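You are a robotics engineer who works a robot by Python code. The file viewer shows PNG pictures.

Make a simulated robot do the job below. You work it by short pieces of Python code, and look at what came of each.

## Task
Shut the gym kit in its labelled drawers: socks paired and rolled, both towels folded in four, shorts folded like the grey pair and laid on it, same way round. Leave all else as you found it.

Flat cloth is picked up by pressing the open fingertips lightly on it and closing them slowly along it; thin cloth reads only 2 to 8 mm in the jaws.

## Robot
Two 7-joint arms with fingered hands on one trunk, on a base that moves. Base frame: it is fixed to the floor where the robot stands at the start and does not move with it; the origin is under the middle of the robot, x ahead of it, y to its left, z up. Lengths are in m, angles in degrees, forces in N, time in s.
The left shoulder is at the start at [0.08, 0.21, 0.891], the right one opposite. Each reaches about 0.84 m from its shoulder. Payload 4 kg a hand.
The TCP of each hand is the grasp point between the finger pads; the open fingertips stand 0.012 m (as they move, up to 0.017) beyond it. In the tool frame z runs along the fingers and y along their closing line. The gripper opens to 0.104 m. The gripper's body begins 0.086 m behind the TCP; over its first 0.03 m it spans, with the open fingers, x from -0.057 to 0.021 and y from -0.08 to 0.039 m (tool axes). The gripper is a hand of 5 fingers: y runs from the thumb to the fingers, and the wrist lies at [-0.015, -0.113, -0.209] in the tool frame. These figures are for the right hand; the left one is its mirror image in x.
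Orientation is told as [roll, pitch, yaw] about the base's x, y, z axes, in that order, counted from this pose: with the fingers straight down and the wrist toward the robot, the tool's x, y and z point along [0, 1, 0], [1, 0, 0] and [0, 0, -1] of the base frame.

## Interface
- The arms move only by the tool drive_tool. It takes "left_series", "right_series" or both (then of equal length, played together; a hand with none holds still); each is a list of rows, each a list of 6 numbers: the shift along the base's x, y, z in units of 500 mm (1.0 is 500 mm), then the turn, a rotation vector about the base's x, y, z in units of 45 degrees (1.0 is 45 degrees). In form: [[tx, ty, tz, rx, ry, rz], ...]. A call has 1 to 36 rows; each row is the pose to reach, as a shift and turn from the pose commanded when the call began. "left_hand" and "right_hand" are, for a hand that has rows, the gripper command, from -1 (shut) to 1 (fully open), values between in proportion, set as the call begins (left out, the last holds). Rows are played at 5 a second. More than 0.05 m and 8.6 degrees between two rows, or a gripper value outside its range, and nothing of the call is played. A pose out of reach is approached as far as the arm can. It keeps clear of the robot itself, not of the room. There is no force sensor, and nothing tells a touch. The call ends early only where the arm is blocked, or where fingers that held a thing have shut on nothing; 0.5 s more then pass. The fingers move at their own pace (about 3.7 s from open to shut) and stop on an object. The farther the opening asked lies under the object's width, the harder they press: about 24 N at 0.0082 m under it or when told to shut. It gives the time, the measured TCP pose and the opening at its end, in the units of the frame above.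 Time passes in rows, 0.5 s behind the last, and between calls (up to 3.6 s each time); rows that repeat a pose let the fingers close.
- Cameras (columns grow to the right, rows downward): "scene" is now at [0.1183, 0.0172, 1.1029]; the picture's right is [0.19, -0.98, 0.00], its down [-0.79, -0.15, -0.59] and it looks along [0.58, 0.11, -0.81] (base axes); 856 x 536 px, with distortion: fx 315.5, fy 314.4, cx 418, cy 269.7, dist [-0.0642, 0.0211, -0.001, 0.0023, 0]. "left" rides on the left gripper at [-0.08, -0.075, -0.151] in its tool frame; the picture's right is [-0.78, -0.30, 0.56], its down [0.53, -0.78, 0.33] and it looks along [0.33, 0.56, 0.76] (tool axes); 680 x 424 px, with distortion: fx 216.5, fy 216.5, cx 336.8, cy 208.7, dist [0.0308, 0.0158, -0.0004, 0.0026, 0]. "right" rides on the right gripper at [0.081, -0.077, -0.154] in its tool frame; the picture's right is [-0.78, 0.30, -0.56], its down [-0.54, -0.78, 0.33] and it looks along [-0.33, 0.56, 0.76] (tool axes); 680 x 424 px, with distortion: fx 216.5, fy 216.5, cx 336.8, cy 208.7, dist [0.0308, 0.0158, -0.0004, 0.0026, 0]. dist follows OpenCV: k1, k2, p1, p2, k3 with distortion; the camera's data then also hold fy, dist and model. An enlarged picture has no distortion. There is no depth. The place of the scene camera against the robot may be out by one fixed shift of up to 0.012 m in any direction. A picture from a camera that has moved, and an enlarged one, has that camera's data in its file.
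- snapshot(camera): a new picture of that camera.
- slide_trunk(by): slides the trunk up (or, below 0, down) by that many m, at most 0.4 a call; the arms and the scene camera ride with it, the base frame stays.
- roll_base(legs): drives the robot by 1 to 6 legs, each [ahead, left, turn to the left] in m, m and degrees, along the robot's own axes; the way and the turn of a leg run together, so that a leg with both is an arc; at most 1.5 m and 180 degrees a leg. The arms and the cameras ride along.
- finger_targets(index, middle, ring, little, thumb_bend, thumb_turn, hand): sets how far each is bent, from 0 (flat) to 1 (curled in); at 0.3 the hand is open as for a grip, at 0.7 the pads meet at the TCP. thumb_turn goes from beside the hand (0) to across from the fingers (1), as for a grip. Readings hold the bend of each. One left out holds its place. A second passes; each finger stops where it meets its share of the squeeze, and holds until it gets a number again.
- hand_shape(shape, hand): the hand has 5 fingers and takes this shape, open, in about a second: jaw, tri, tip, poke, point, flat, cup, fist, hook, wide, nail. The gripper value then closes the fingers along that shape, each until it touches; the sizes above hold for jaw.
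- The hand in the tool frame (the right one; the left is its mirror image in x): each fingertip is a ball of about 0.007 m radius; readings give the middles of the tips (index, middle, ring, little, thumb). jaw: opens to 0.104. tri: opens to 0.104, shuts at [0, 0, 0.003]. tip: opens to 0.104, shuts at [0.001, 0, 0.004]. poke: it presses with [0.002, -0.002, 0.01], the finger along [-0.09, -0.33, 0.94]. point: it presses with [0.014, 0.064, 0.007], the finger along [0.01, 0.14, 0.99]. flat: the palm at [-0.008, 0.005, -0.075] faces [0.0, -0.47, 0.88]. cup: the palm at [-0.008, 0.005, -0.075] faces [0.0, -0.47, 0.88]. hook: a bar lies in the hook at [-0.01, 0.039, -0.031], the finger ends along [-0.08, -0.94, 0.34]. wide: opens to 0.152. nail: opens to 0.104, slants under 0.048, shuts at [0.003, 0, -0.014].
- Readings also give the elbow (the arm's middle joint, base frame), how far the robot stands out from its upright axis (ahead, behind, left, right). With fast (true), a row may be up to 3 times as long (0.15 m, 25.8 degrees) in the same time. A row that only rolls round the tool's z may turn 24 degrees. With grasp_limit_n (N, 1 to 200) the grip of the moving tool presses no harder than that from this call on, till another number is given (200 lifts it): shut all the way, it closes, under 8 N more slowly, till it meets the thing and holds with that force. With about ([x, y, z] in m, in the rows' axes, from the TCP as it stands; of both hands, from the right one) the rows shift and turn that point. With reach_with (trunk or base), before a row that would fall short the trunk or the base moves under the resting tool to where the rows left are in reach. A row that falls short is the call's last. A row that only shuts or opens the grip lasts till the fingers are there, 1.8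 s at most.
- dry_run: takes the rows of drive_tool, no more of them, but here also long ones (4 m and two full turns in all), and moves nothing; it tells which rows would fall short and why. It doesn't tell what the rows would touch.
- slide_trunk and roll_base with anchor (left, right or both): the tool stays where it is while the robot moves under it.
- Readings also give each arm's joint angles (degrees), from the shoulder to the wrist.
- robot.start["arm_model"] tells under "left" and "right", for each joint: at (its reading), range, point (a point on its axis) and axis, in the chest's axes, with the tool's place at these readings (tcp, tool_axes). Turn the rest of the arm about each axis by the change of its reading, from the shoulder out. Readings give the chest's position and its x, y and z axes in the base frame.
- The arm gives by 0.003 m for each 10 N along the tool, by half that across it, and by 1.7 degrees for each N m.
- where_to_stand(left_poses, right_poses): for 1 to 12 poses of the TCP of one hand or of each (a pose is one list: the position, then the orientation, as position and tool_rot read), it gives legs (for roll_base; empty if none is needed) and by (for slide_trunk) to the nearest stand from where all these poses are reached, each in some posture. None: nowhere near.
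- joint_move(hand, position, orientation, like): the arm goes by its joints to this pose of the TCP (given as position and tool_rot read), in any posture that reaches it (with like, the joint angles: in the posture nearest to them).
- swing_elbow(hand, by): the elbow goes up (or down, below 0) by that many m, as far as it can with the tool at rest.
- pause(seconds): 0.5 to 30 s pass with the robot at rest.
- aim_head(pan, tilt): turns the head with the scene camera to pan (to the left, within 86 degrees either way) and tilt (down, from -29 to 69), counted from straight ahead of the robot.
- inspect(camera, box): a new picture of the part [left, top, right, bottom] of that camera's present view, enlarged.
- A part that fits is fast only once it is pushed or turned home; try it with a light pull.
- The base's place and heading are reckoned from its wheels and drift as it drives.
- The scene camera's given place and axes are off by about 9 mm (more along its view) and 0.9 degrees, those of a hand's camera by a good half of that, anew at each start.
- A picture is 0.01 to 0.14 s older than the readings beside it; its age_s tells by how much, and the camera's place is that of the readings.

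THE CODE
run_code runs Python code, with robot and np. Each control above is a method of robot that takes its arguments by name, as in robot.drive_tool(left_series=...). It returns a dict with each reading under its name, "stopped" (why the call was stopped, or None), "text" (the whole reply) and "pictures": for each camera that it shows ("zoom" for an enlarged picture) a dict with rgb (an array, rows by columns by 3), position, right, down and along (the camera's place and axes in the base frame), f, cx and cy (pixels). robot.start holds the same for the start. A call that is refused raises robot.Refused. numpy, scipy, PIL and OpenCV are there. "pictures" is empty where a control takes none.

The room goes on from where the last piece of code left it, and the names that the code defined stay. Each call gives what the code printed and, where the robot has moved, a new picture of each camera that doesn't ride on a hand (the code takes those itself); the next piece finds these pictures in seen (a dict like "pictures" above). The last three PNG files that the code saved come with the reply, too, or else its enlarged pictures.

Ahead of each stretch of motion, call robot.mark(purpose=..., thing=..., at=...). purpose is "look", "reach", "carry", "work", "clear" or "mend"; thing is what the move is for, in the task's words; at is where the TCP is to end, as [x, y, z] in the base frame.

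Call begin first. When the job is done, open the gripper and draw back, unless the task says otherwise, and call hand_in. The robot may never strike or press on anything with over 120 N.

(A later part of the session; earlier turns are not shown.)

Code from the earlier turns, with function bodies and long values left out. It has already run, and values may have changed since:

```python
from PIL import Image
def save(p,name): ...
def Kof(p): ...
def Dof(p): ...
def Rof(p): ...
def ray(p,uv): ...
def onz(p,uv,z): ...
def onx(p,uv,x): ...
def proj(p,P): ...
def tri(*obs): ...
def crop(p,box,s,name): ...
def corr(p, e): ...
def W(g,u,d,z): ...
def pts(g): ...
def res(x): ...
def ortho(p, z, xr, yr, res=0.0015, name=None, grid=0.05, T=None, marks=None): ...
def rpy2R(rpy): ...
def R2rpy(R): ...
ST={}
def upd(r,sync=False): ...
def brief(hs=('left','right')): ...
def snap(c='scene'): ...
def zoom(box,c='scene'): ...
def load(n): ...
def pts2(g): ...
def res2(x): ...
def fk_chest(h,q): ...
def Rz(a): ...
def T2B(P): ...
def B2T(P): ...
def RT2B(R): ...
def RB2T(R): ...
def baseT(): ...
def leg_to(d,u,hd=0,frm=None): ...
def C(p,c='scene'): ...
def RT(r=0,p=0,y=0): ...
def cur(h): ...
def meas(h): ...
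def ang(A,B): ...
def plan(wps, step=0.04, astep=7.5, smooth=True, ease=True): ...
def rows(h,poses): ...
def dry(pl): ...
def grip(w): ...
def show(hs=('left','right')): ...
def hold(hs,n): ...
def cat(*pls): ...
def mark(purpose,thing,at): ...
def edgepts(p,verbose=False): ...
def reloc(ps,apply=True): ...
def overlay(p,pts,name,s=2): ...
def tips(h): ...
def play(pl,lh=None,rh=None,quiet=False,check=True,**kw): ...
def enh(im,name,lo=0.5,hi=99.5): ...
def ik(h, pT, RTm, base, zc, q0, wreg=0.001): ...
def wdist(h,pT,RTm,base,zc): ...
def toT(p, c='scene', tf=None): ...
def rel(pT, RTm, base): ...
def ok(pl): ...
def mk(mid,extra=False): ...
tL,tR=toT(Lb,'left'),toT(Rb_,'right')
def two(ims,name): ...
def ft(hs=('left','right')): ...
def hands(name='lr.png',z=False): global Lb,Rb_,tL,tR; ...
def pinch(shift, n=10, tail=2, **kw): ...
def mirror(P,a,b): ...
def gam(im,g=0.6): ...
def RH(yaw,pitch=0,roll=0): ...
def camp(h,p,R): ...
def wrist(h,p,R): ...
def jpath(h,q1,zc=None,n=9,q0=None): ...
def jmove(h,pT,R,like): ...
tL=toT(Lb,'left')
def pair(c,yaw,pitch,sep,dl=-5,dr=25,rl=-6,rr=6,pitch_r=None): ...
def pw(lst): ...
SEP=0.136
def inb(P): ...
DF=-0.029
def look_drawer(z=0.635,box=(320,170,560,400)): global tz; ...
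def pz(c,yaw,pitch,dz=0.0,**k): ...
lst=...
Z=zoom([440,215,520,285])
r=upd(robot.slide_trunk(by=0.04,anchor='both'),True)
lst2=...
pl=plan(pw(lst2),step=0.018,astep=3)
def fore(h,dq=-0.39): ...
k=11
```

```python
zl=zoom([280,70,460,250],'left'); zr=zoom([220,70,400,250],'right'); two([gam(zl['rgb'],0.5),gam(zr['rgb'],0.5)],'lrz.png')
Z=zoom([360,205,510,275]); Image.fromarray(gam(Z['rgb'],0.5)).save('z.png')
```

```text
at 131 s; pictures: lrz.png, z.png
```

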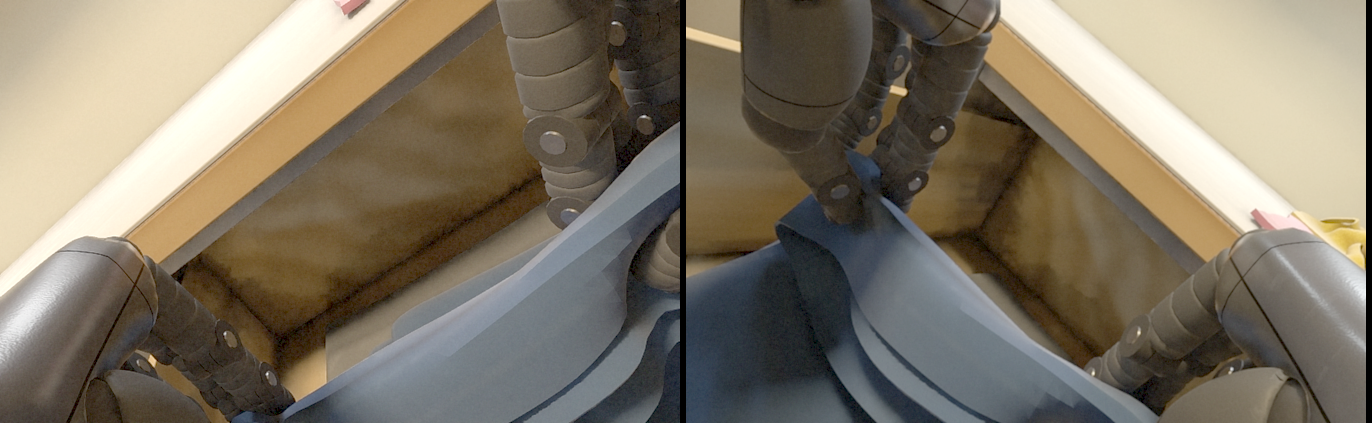

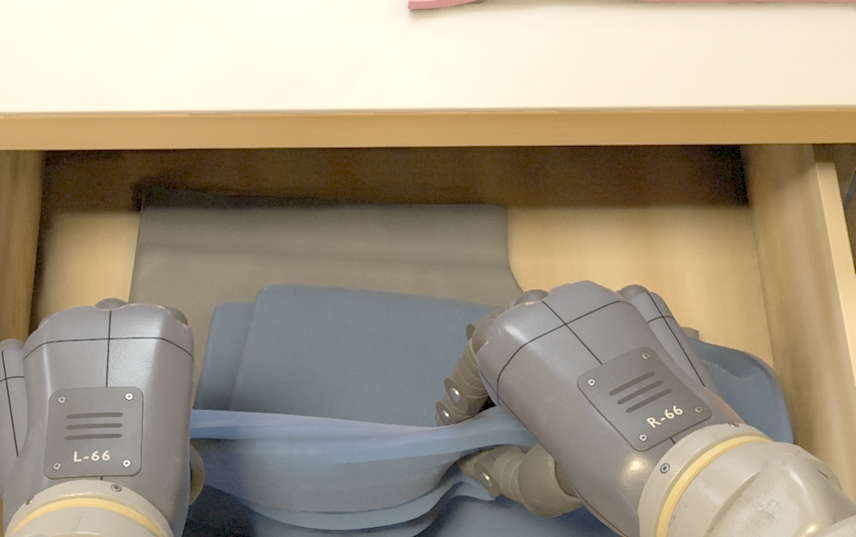

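```python
a,b_=toT(zl,'left'),toT(zr,'right')
print('back corner floor',tri((a,(277,340)),(b_,(293,233))),'top',tri((a,(195,262)),(b_,(345,128))))
for uv in [(300,170),(450,62)]: print('rail',onx(a,uv,0.018).round(3))
for uv in [(350,128),(450,230)]: print('rail',onx(b_,uv,0.018).round(3))
print('table lower edge',onx(a,(300,145),DF).round(3),onx(b_,(400,155),DF).round(3))
print('grey corner',tri((a,(326,335)),(b_,(290,272))))
```

```text
back corner floor (array([0.1433, 0.203 , 0.6003]), [0.0022, 0.0022]) top (array([0.0715, 0.1756, 0.7354]), [0.002, 0.002])
rail [0.018 0.063 0.754]
rail [ 0.018 -0.031  0.751]
rail [0.018 0.142 0.753]
rail [0.018 0.044 0.748]
table lower edge [-0.029  0.048  0.776] [-0.029  0.082  0.772]
grey corner (array([0.022 , 0.1209, 0.6432]), [0.0033, 0.0033])
at 131 s; pictures: none, as the robot has not moved
```

```python
print(onz(a,(277,340),0.613),onz(b_,(293,233),0.613))
lst2=[pz([-0.07,0.047,0.686],-4,-31,0,dl=4,dr=27,rl=0,rr=3),pz([-0.02,0.049,0.662],-4,-38,0,dl=3,dr=25,rl=0,rr=2)]
pl=plan(pw(lst2),step=0.016,astep=3); print(ok(pl))
print([round(float(np.linalg.norm(camp('left',*a)-camp('right',*b))),3) for a,b in zip(pl['left'],pl['right'])])
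play(pl); fore('right'); look_drawer(0.64); hands()
```

```text
[0.1162 0.1922 0.613 ] [0.123  0.1909 0.613 ]
10 rows: every row is in reach
[0.061, 0.059, 0.058, 0.056, 0.055, 0.054, 0.053, 0.052, 0.051, 0.051]
MSG ["left joints allow a turn about the tool's z of: [90.0, -100.0]", "right joints allow a turn about the tool's z of: [10.0, -150.0]"]
left t 133.4 T [-0.0169  0.1153  0.6637] [ -0.  -37.7  -1.1] err mm [-1.7 -1.5  1.7] w 0.0 q [15.9, 43.7, -111.9, 46.8, -45.1, -51.6, 133.5] elbowT [-0.36   0.324  0.959] chest z 1.1706
right t 133.4 T [-0.0255 -0.0195  0.6643] [  1.6 -38.1  21.5] err mm [-0.8 -0.7  2.3] w 0.0 q [-5.3, 16.9, -6.2, 46.2, 134.7, -17.1, -136.1] elbowT [-0.494 -0.167  0.878] chest z 1.1706
right wrist [-0.22  -0.119  0.759] elbow [-0.494 -0.167  0.878] forearm over front [-0.39  -0.148  0.833]
at 133 s; pictures: scene, z.png, o.png, lr.png
```

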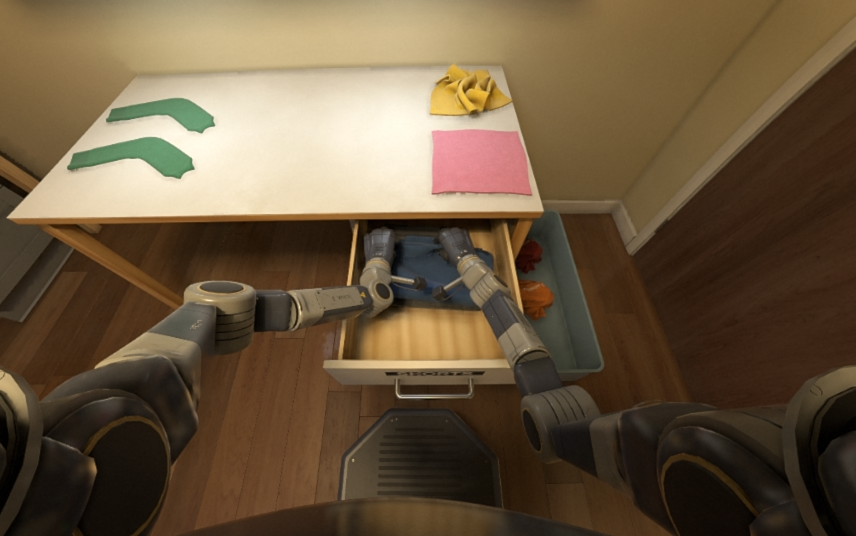

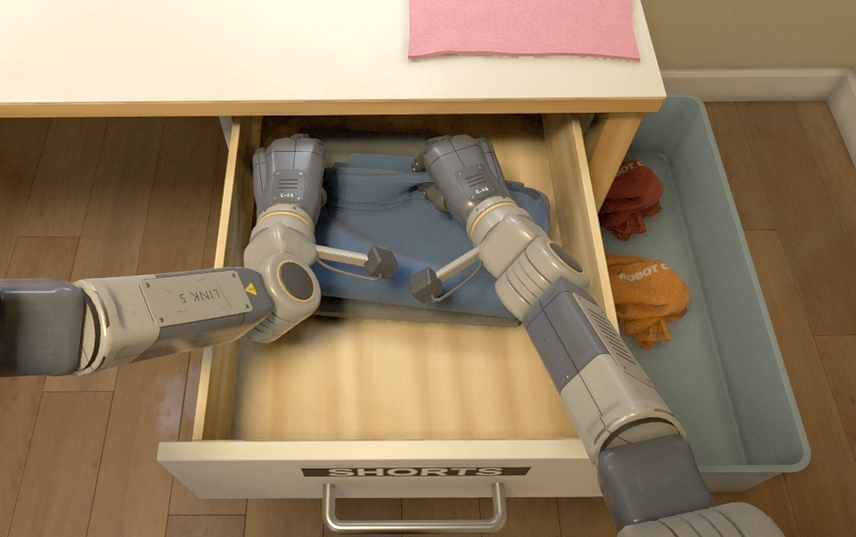

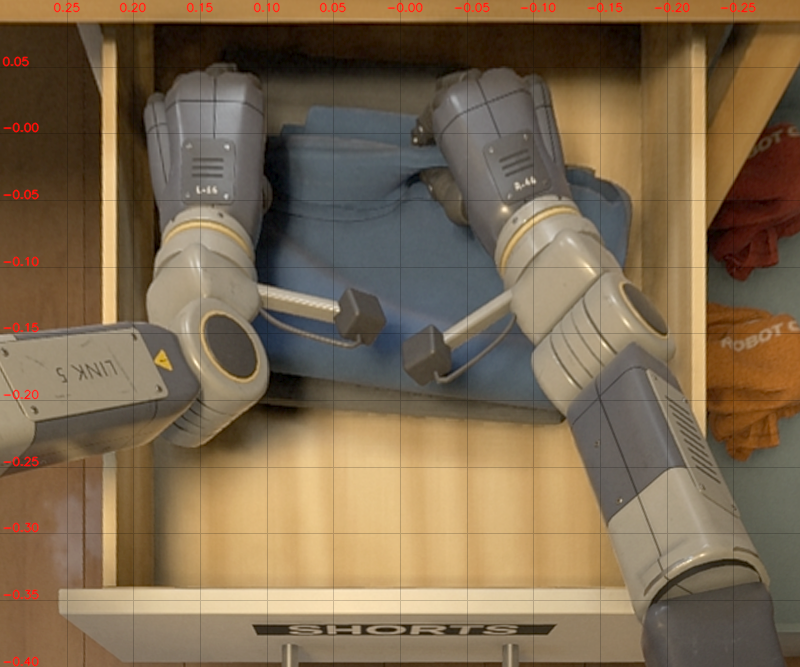

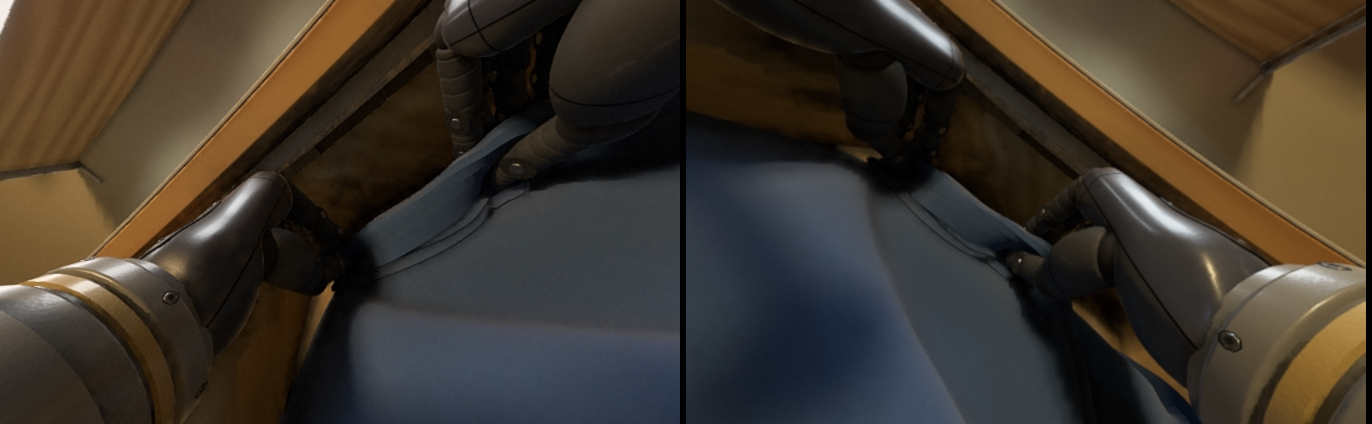

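```python
pl_,Rl_=cur('left'); pr_,Rr_=cur('right')
mark('clear','shorts',pl_+[-0.06,0,0.04])
pl=plan({'left':[(pl_+[0,0,0.014],Rl_,0.003),(pl_+[-0.02,0,0.032],Rl_,0.012),(pl_+[-0.06,-0.004,0.042],Rl_,0.018)],
         'right':[(pr_+[0,0,0.014],Rr_,0.003),(pr_+[-0.02,-0.004,0.032],Rr_,0.012),(pr_+[-0.06,-0.008,0.042],Rr_,0.018)]},ease=False)
print(ok(pl))
for a,b_ in zip(pl['left'],pl['right']): print((a[0]+a[1]@[0,0.052,-0.06]).round(3),wrist('right',*b_).round(3),end=' | ')
```

```text
10 rows: every row is in reach
[-0.011  0.117  0.742] [-0.22  -0.118  0.757] | [-0.011  0.117  0.744] [-0.22  -0.118  0.759] | [-0.011  0.117  0.747] [-0.22  -0.118  0.762] | [-0.011  0.117  0.751] [-0.22  -0.118  0.766] | [-0.011  0.117  0.755] [-0.22  -0.118  0.77 ] | [-0.015  0.117  0.762] [-0.224 -0.118  0.777] | [-0.026  0.117  0.77 ] [-0.234 -0.121  0.785] | [-0.037  0.117  0.776] [-0.246 -0.122  0.791] | [-0.052  0.115  0.78 ] [-0.261 -0.124  0.795] | [-0.071  0.113  0.783] [-0.28  -0.126  0.799] |
at 133 s; pictures: scene
```

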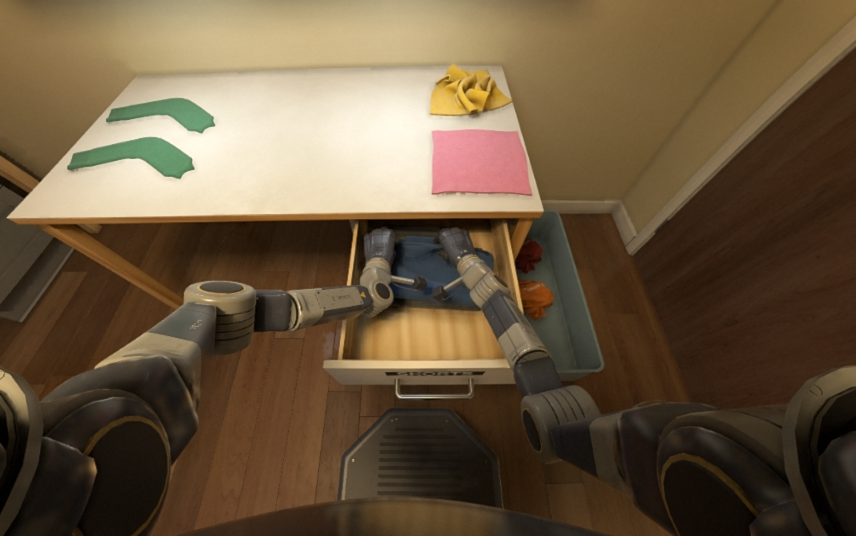

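```python
mark('work','shorts waistband',pl_+[0.05,0,0.006])
for h in ('left','right'):
    r=upd(robot.finger_targets(index=0.42,middle=0.42,ring=0.42,little=0.42,hand=h))
ft(); show()
def mkb(pit,dd):
    return plan({'left':[(pl_+[0.008,0,0.007],RH(-1,-39,0)),(pl_+[dd,0,0.005],RH(-1,pit,0))],'right':[(pr_+[0.008,0,0.007],RH(21,-39,2)),(pr_+[dd+0.005,0,0.005],RH(21,pit,2))]},step=0.01,astep=2)
for pit,dd in ((-45,0.05),(-42,0.045),(-40,0.04)): print(pit,dd,ok(mkb(pit,dd)))
hands(); two([gam(zoom([300,130,560,330],'left')['rgb'],0.45),gam(zoom([130,120,390,320],'right')['rgb'],0.45)],'lrz.png')
```

```text
left tips [[0.0211, 0.1114, 0.6852], [0.0211, 0.128, 0.6852], [0.0212, 0.1442, 0.6883], [0.0125, 0.1603, 0.7005], [-0.0074, 0.1141, 0.6845]] bend [0.42, 0.42, 0.42, 0.42, 1.0, 0.83]
right tips [[0.0069, 0.0009, 0.6882], [0.013, -0.0156, 0.6863], [0.0183, -0.0312, 0.6904], [0.0151, -0.0486, 0.6981], [-0.0191, -0.011, 0.6865]] bend [0.42, 0.42, 0.42, 0.45, 0.94, 0.86]
left t 136.7 T [-0.0154  0.1178  0.6622] [  0.1 -37.7  -0.9] err mm [-0.1  1.   0.2] w 0.0137 q [15.7, 43.6, -111.8, 46.3, -45.1, -51.7, 133.6] elbowT [-0.36   0.323  0.958] chest z 1.1705
right t 136.7 T [-0.0247 -0.0184  0.6634] [  1.6 -38.   21.4] err mm [0.  0.4 1.4] w 0.0133 q [-5.8, 17.0, -5.7, 46.0, 135.2, -17.1, -136.7] elbowT [-0.494 -0.167  0.878] chest z 1.1705
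-45 0.05 7 rows: every row is in reach
-42 0.045 7 rows: every row is in reach
-40 0.04 6 rows: every row is in reach
at 137 s; pictures: scene, lr.png, lrz.png
```

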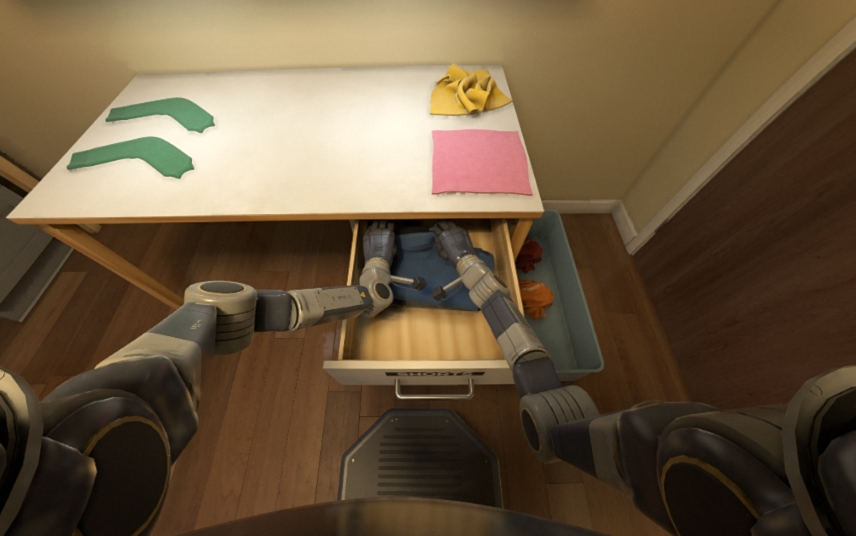

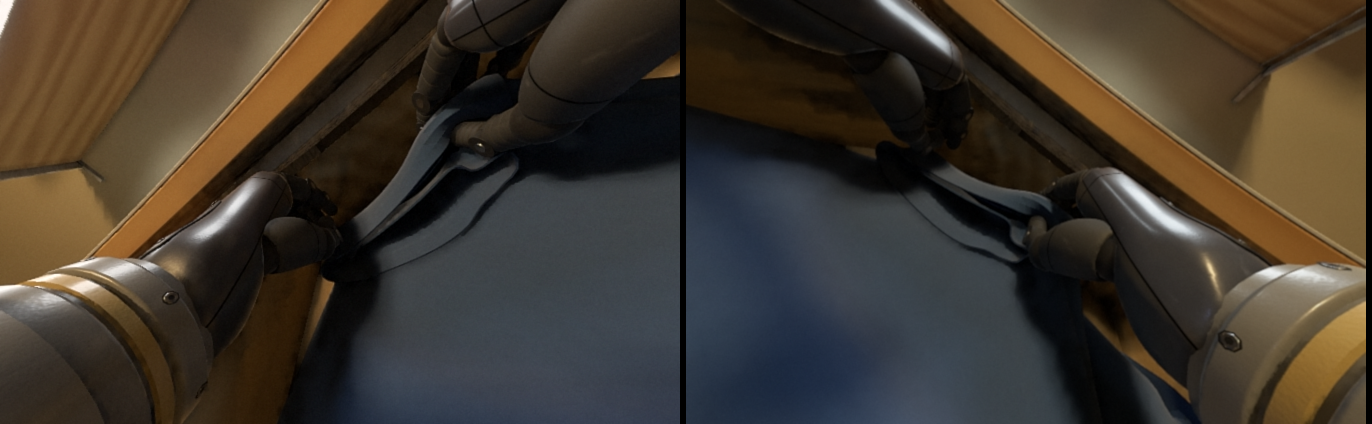

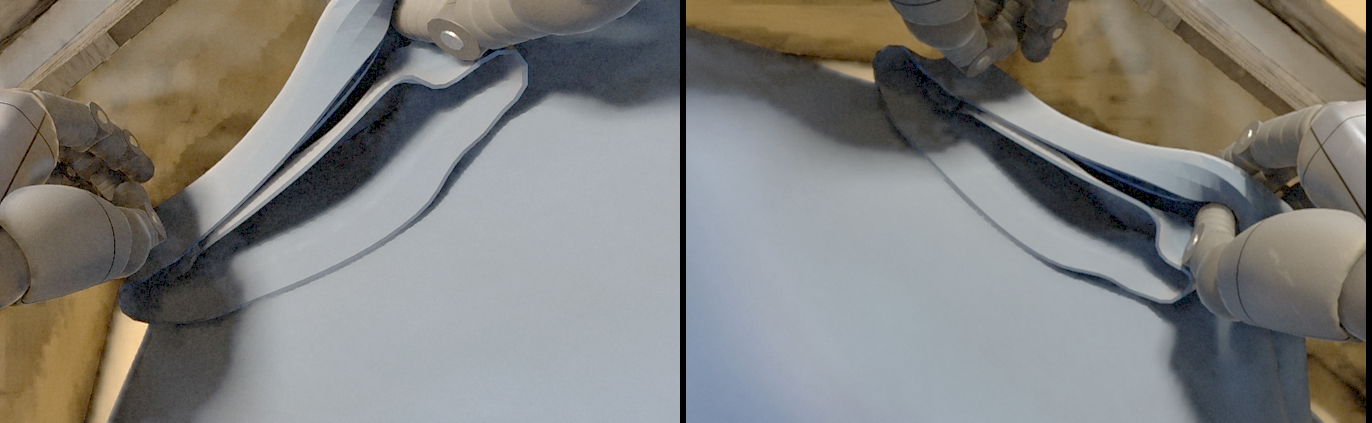

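```python
for uv in [(365,281),(430,262),(490,207),(518,165)]: print(onz(tL,uv,0.652).round(3))
for uv in [(195,175),(230,215),(285,255),(330,262)]: print(onz(tR,uv,0.652).round(3))
look_drawer(0.65)
```

```text
[-0.069  0.09   0.652]
[-0.08   0.046  0.652]
[-0.061  0.003  0.652]
[-0.036 -0.027  0.652]
[-0.067  0.094  0.652]
[-0.077  0.052  0.652]
[-0.071  0.008  0.652]
[-0.036 -0.022  0.652]
at 137 s; pictures: z.png, o.png
```

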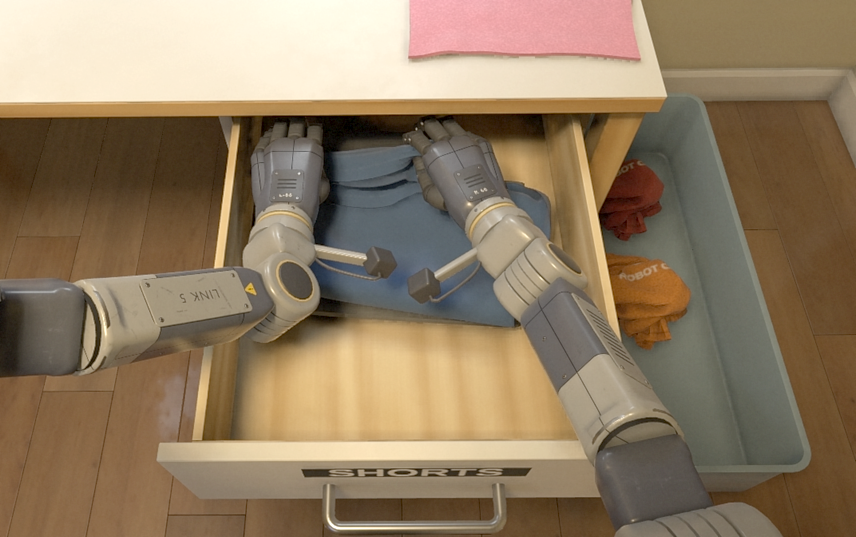

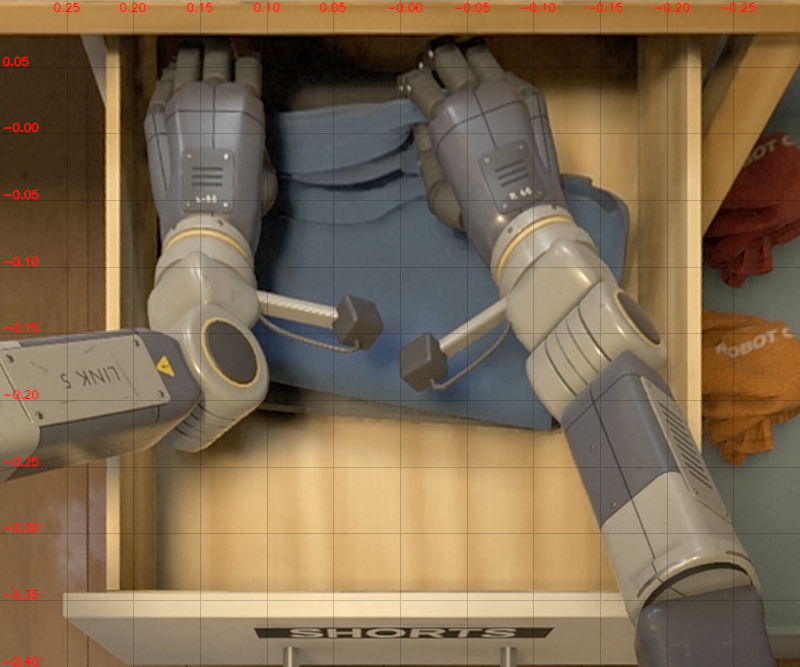

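```python
pl_,_=cur('left'); pr_,_=cur('right')
RL=lambda p:RH(-1,p,0); RR=lambda p:RH(21,p,2)
back=plan({'left':[(pl_+[-0.004,0,0.010],RL(-38),0.006),(pl_+[-0.04,-0.003,0.016],RL(-36),0.018),([-0.105,0.108,0.69],RL(-27),0.02)],
           'right':[(pr_+[-0.004,0,0.010],RR(-38),0.006),(pr_+[-0.04,-0.003,0.016],RR(-36),0.018),([-0.108,-0.026,0.69],RR(-27),0.02)]},astep=3)
def stroke(dend,z=0.661,pe=-43):
    return {'left':[([-0.098,0.108,z],RL(-27),0.008),([-0.04,0.108,z+0.001],RL(-33),0.014),([0.0,0.108,z+0.002],RL(-40),0.014),([dend,0.108,z+0.001],RL(pe),0.014)],
            'right':[([-0.10,-0.026,z],RR(-27),0.008),([-0.042,-0.026,z+0.001],RR(-33),0.014),([-0.002,-0.026,z+0.002],RR(-40),0.014),([dend,-0.026,z+0.001],RR(pe),0.014)]}
print(ok(back))
mark('mend','shorts waistband',[-0.105,0.108,0.69])
play(back); fore('right')
for dend in (0.05,0.04,0.03): print(dend,ok(plan(stroke(dend),astep=3)))
look_drawer(0.65); hands()
```

```text
8 rows: every row is in reach
MSG ["left joints allow a turn about the tool's z of: [340.0, -130.0]", "right joints allow a turn about the tool's z of: [0.0, 0.0]"]
left t 138.9 T [-0.1056  0.1091  0.6902] [  0.5 -26.9  -1.1] err mm [-0.6  1.1  0.2] w 0.0137 q [32.2, 45.1, -119.5, 76.3, -30.0, -60.0, 111.1] elbowT [-0.382  0.38   0.966] chest z 1.1709
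right t 138.9 T [-0.1081 -0.0249  0.692 ] [  1.8 -26.9  21.5] err mm [-0.1  1.1  2. ] w 0.0133 q [18.5, 1.3, -30.6, 76.8, 37.2, -17.7, -38.6] elbowT [-0.575 -0.177  0.871] chest z 1.1709
right wrist [-0.282 -0.117  0.827] elbow [-0.575 -0.177  0.871] forearm over front [-0.39  -0.139  0.843]
0.05 16 rows: every row is in reach
0.04 15 rows: every row is in reach
0.03 15 rows: every row is in reach
at 139 s; pictures: scene, z.png, o.png, lr.png
```

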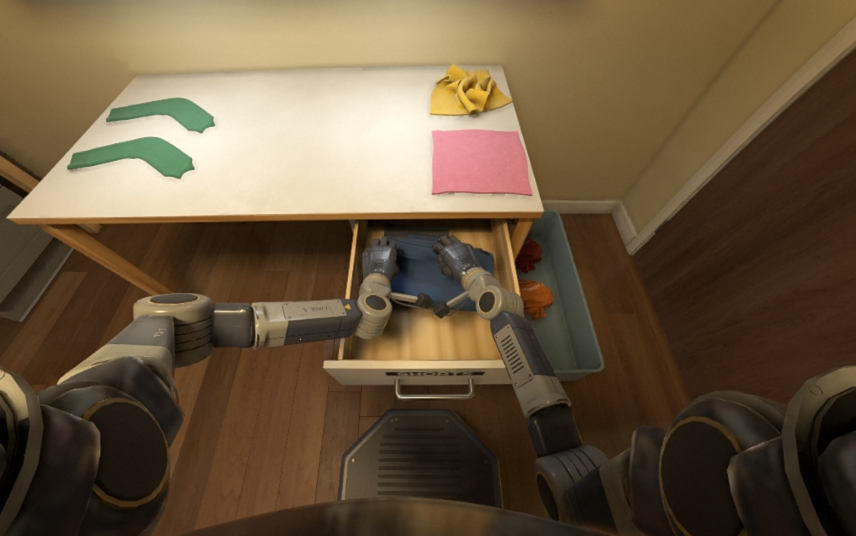

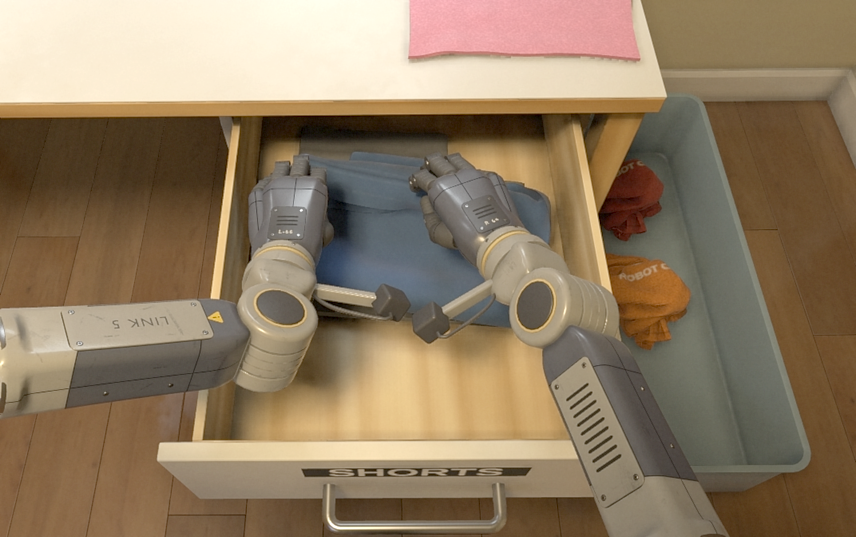

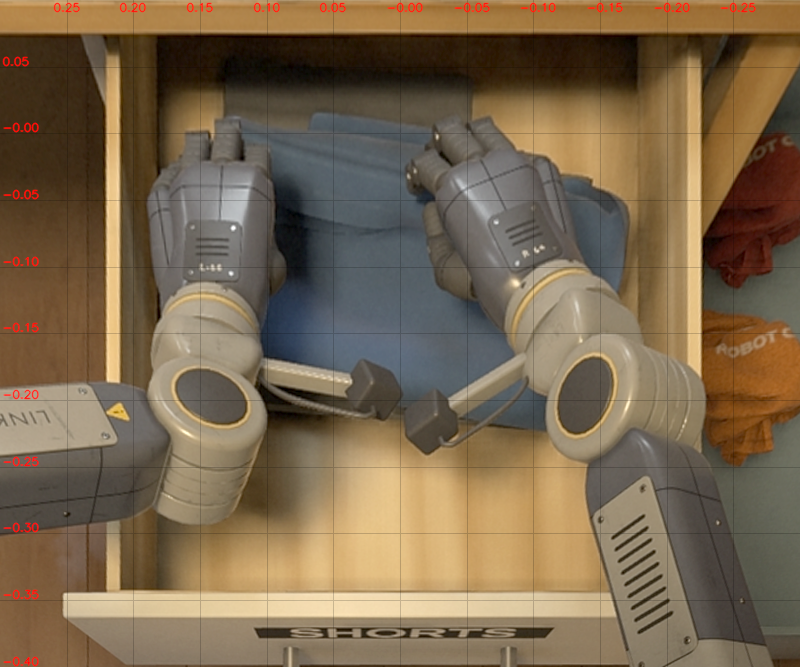

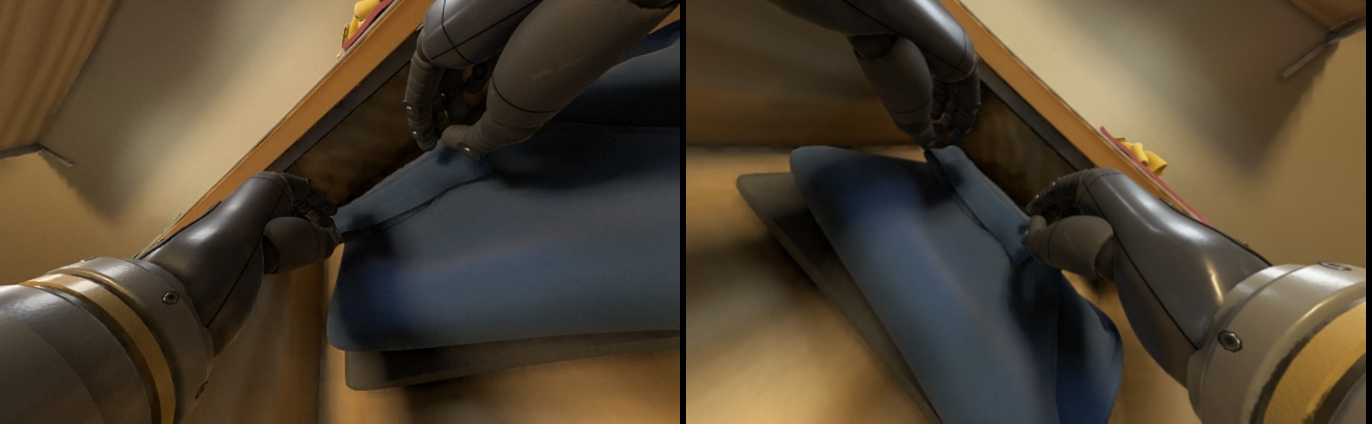

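```python
st=stroke(0.048)
mark('mend','shorts waistband',[0.048,0.108,0.662])
play(plan({h:v[:1] for h,v in st.items()},astep=3,ease=False),lh=0,rh=0); ft()
play(plan({h:v[1:3] for h,v in st.items()},astep=3)); hands('lr0.png')
play(plan({h:v[3:] for h,v in st.items()},astep=3)); hands(); look_drawer(0.65)
```

```text
MSG ["left joints allow a turn about the tool's z of: [330.0, -120.0]", "right joints allow a turn about the tool's z of: [0.0, -210.0]"]
left t 140.4 T [-0.0982  0.1093  0.6613] [  0.4 -26.8  -1. ] err mm [-0.2  1.3  0.3] w 0.0173 q [29.2, 42.5, -118.0, 68.5, -33.1, -56.5, 115.1] elbowT [-0.384  0.365  0.956] chest z 1.1709
right t 140.4 T [-0.0999 -0.0251  0.6629] [  1.8 -26.8  21.1] err mm [0.1 0.9 1.9] w 0.0121 q [18.1, 4.3, -32.4, 68.8, 47.3, -12.2, -46.7] elbowT [-0.561 -0.183  0.871] chest z 1.1709
left tips [[-0.0738, 0.1038, 0.6692], [-0.0726, 0.1198, 0.67], [-0.0727, 0.1364, 0.6737], [-0.0674, 0.1504, 0.6888], [-0.1006, 0.1091, 0.6565]] bend [0.56, 0.55, 0.54, 0.46, 0.77, 1.0]
right tips [[-0.0787, -0.0104, 0.6721], [-0.0717, -0.0258, 0.6714], [-0.0665, -0.0415, 0.6746], [-0.0525, -0.054, 0.6917], [-0.1003, -0.025, 0.6596]] bend [0.55, 0.55, 0.54, 0.44, 0.73, 1.0]
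MSG ["left joints allow a turn about the tool's z of: [90.0, -90.0]", "right joints allow a turn about the tool's z of: [20.0, -100.0]"]
left t 142.8 T [0.0002 0.1092 0.6635] [  0.2 -39.8  -1. ] err mm [0.2 1.2 0.5] w 0.0 q [10.0, 43.4, -108.9, 39.7, -47.0, -51.2, 137.4] elbowT [-0.355  0.303  0.957] chest z 1.1708
right t 142.8 T [-0.0019 -0.0252  0.6652] [  1.9 -39.9  21.3] err mm [0.1 0.8 2.2] w 0.0 q [-5.4, 21.8, -4.2, 38.5, 139.2, -21.6, -141.5] elbowT [-0.47  -0.164  0.885] chest z 1.1708
MSG ["left joints allow a turn about the tool's z of: [70.0, -20.0]", "right joints allow a turn about the tool's z of: [40.0, -10.0]"]
left t 145.1 T [0.0482 0.1094 0.662 ] [  0.3 -43.   -1.1] err mm [0.2 1.4 0. ] w 0.0 q [-5.5, 44.4, -105.6, 16.7, -49.4, -45.2, 152.0] elbowT [-0.345  0.246  0.96 ] chest z 1.1705
right t 145.1 T [ 0.0487 -0.025   0.663 ] [  1.8 -42.7  21.4] err mm [0.7 1.  1. ] w 0.0 q [-7.9, 38.4, 10.9, 10.7, 138.9, -34.8, -154.7] elbowT [-0.394 -0.144  0.923] chest z 1.1705
at 145 s; pictures: scene, lr.png, z.png, o.png
```

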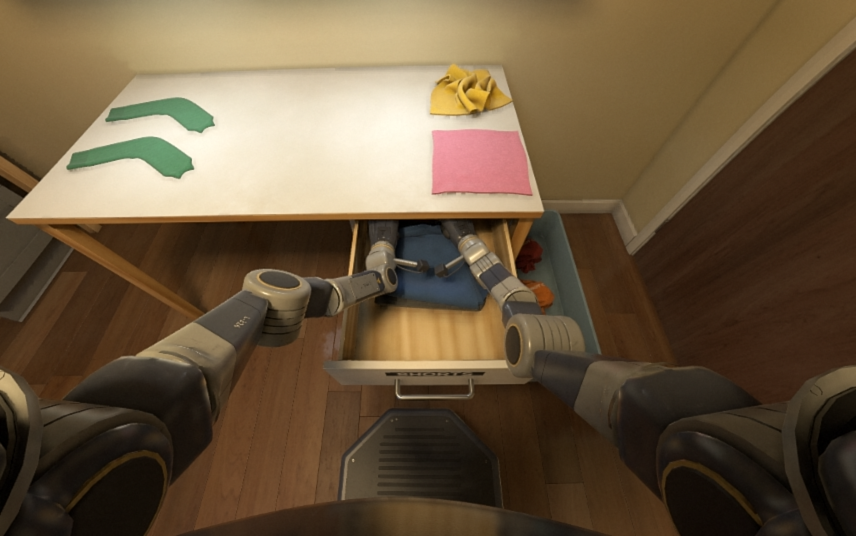

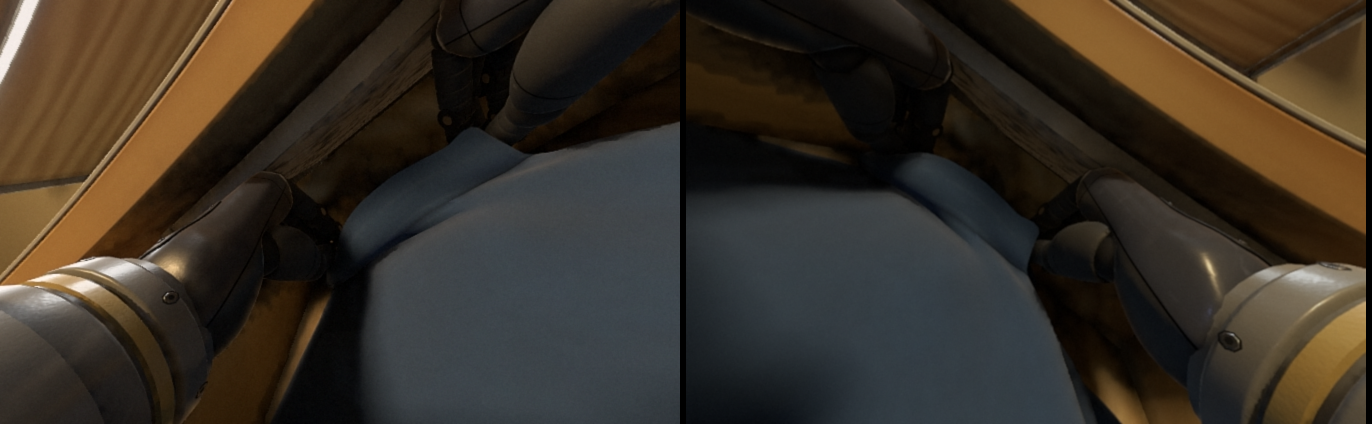

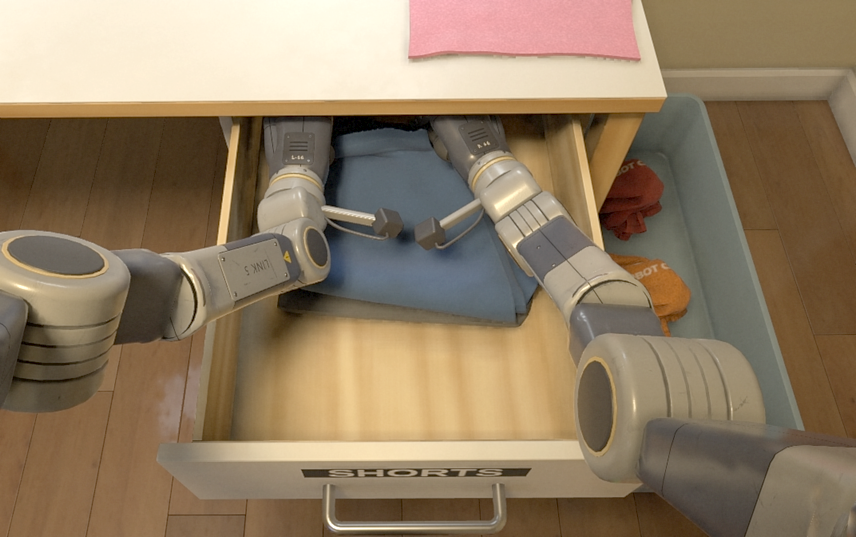

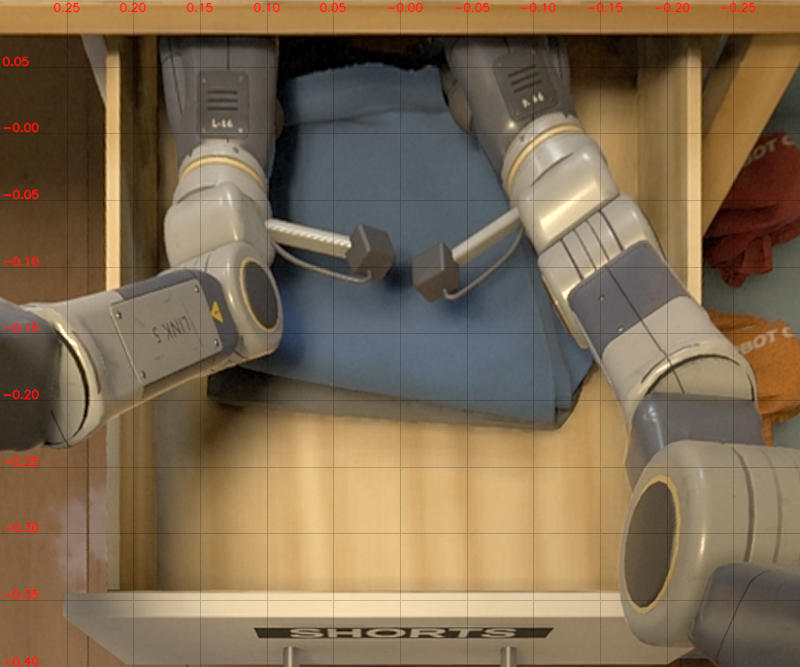

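```python
zl=zoom([290,90,570,310],'left'); zr=zoom([130,100,410,320],'right'); two([gam(zl['rgb'],0.42),gam(zr['rgb'],0.42)],'lrz.png'); ft()
Z=zoom([375,210,475,270]); Image.fromarray(gam(Z['rgb'],0.5)).save('z.png')
Image.fromarray(gam(np.array(Image.open('lr0.png')),0.5)).save('lr0b.png')
```

```text
left tips [[0.0537, 0.1036, 0.6605], [0.0507, 0.1204, 0.6589], [0.0492, 0.1367, 0.6612], [0.0701, 0.1506, 0.6988], [0.0491, 0.1099, 0.6615]] bend [0.7, 0.72, 0.72, 0.45, 0.7, 1.0]
right tips [[0.0541, -0.0164, 0.6645], [0.0564, -0.0331, 0.6607], [0.0596, -0.0496, 0.6619], [0.0856, -0.0575, 0.6981], [0.0524, -0.0234, 0.6621]] bend [0.67, 0.71, 0.72, 0.45, 0.7, 1.0]
at 145 s; pictures: lrz.png, z.png, lr0b.png
```

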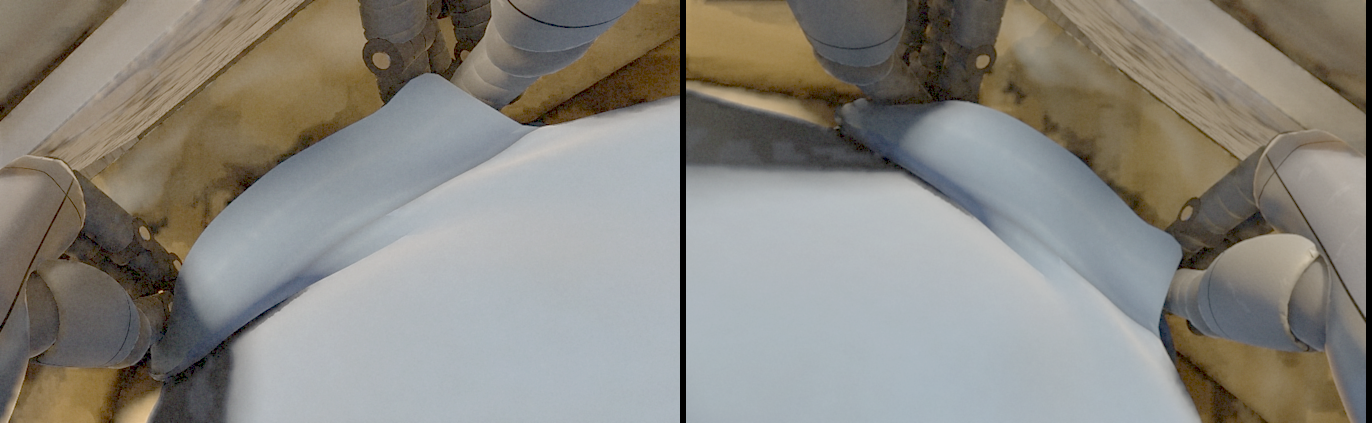

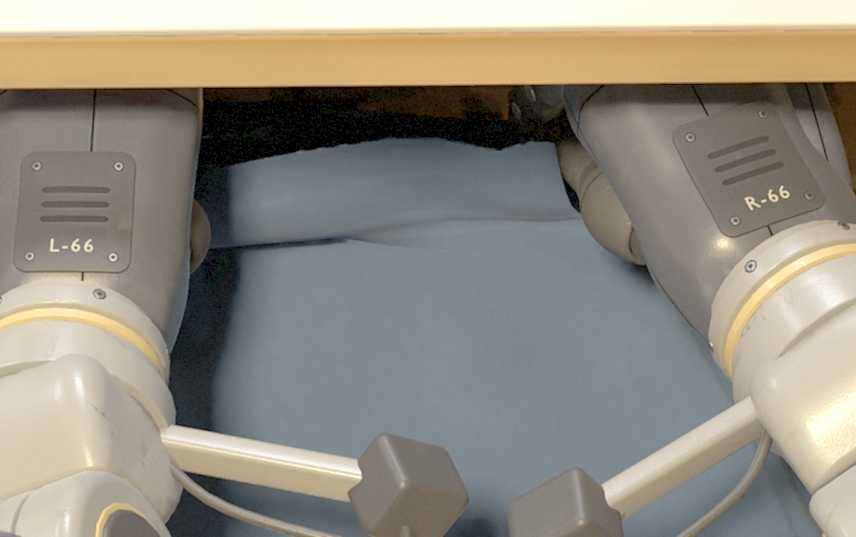

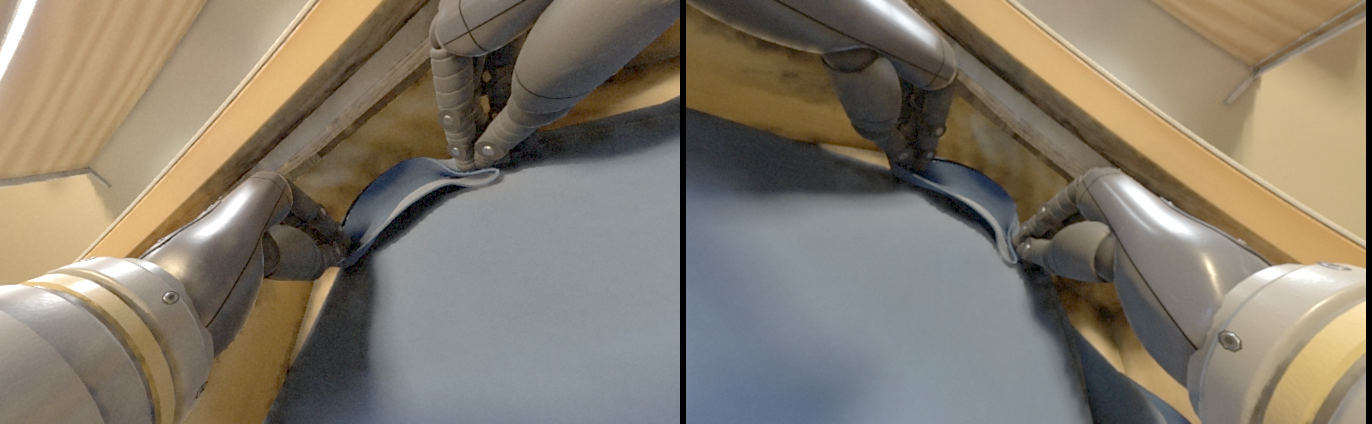

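```python
a,b_,c=toT(zl,'left'),toT(zr,'right'),toT(Z)
print('right top',tri((a,(428,73)),(b_,(486,237)),(c,(554,142))))
print('right base',tri((a,(535,127)),(b_,(476,333)),(c,(582,217))))
print('left',tri((a,(158,378)),(b_,(152,118))))
print('left top',tri((a,(178,290)),(b_,(260,102)),(c,(229,165))))
print('mid top',tri((a,(290,160)),(b_,(380,152)),(c,(400,138))))
```

```text
right top (array([ 0.0172, -0.0227,  0.6898]), [0.0011, 0.0035, 0.0032])
right base (array([ 0.0092, -0.0365,  0.6611]), [0.0014, 0.0016, 0.0003])
left (array([0.0313, 0.1281, 0.6374]), [0.0007, 0.0007])
left top (array([0.018, 0.082, 0.676]), [0.0046, 0.0021, 0.0029])
mid top (array([0.0152, 0.0258, 0.6922]), [0.0023, 0.0042, 0.0028])
at 145 s; pictures: none, as the robot has not moved
```

```python
pr_,_=cur('right')
pl=plan({'right':[([0.046,-0.072,0.666],RH(16,-43,0),0.012),([-0.03,-0.082,0.676],RH(14,-38,0),0.02),([-0.07,-0.075,0.69],RH(14,-32,0),0.02)]},astep=3); print(ok(pl))
print([wrist('right',*p).round(3).tolist() for p in pl['right']][::3])
mark('mend','shorts waistband',[-0.07,-0.075,0.69])
play(pl); hands()
zl=zoom([290,90,570,310],'left'); zr=zoom([150,90,430,310],'right'); two([gam(zl['rgb'],0.42),gam(zr['rgb'],0.42)],'lrz.png')
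Z=zoom([375,210,475,270]); Image.fromarray(gam(Z['rgb'],0.45)).save('z.png')
```

```text
11 rows: every row is in reach
[[-0.155, -0.133, 0.738], [-0.165, -0.149, 0.741], [-0.208, -0.151, 0.76], [-0.26, -0.143, 0.798]]
MSG ["right joints allow a turn about the tool's z of: [0.0, 0.0]"]
right t 148.2 T [-0.0701 -0.0748  0.6921] [ -0.5 -32.1  14.5] err mm [-0.1  0.2  2.1] w 0.0 q [3.1, 3.9, -10.4, 70.9, 50.8, -8.9, -52.9] elbowT [-0.562 -0.174  0.87 ] chest z 1.1705
at 148 s; pictures: scene, lr.png, lrz.png, z.png
```

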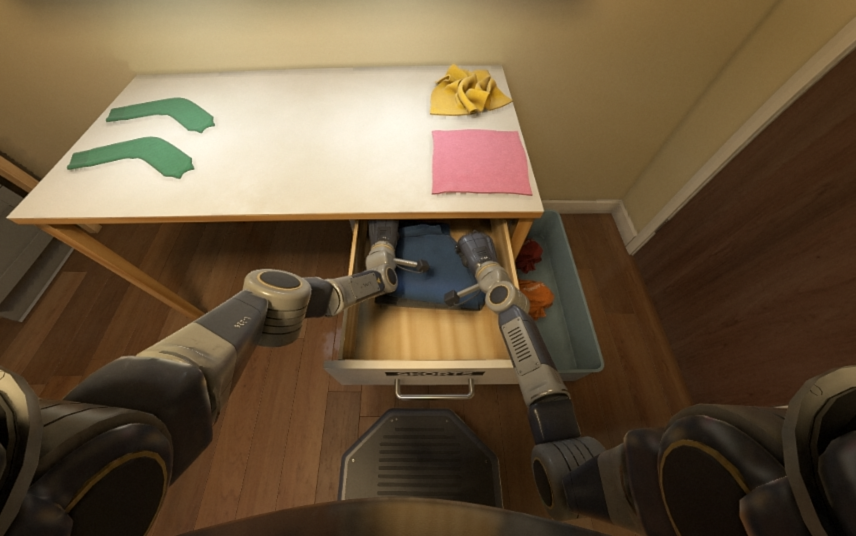

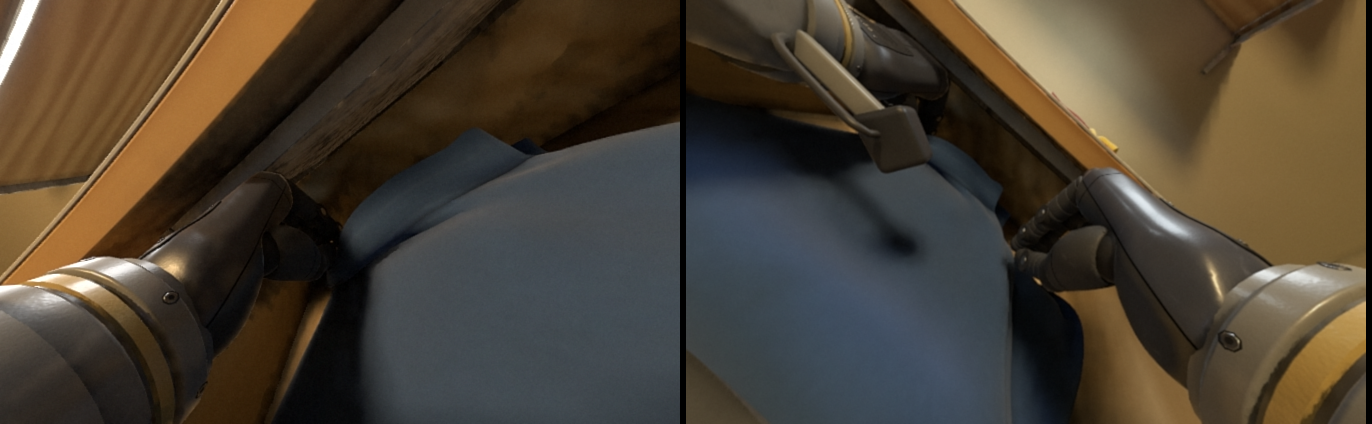

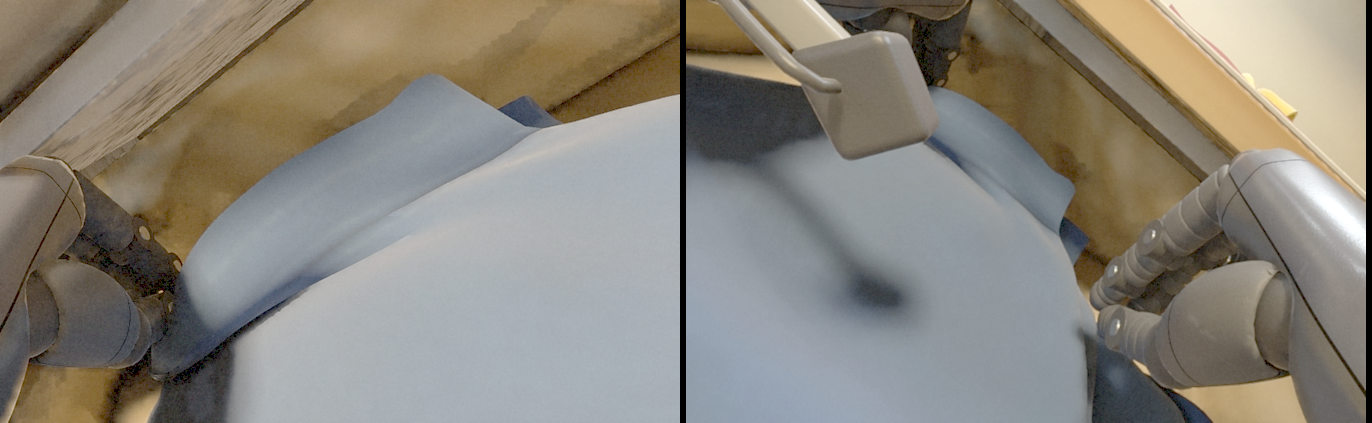

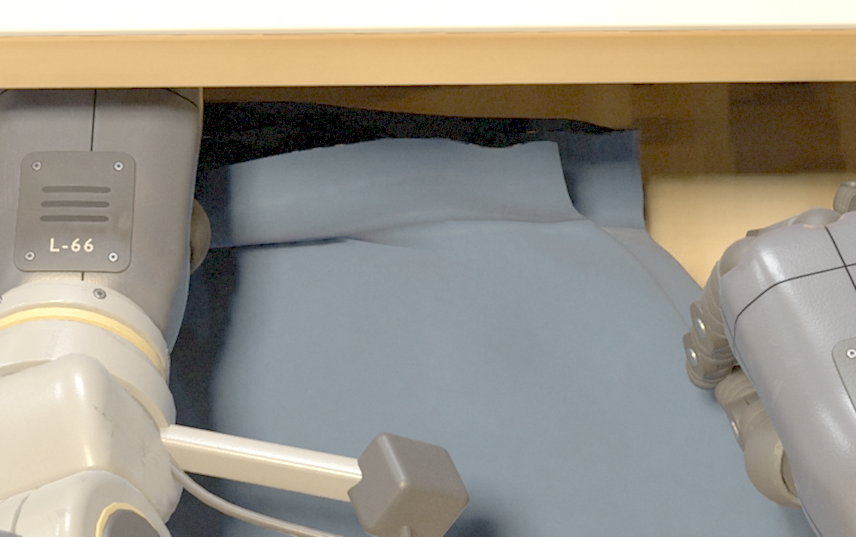

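```python
pl=plan({'left':[([0.044,0.12,0.667],RL(-44),0.008),([-0.02,0.122,0.675],RL(-42),0.018),([-0.10,0.122,0.705],RL(-32),0.03),([-0.17,0.15,0.80],RL(-25)),([-0.22,0.26,0.87],RH(-5,-25))]}); print(ok(pl))
mark('clear','shorts',[-0.22,0.26,0.87])
play(pl)
Z=zoom([365,210,475,275]); Image.fromarray(gam(Z['rgb'],0.45)).save('z2.png'); look_drawer(0.65)
```

```text
16 rows: every row is in reach
MSG ["left joints allow a turn about the tool's z of: [320.0, -80.0]"]
left t 152.5 T [-0.2206  0.2609  0.8703] [  0.  -25.2  -5.1] err mm [-0.6  0.9  0.3] w 0.0 q [79.3, 80.8, -136.9, 129.2, -25.4, -52.3, 104.2] elbowT [-0.515  0.545  1.138] chest z 1.1711
at 153 s; pictures: scene, z2.png, z.png, o.png
```

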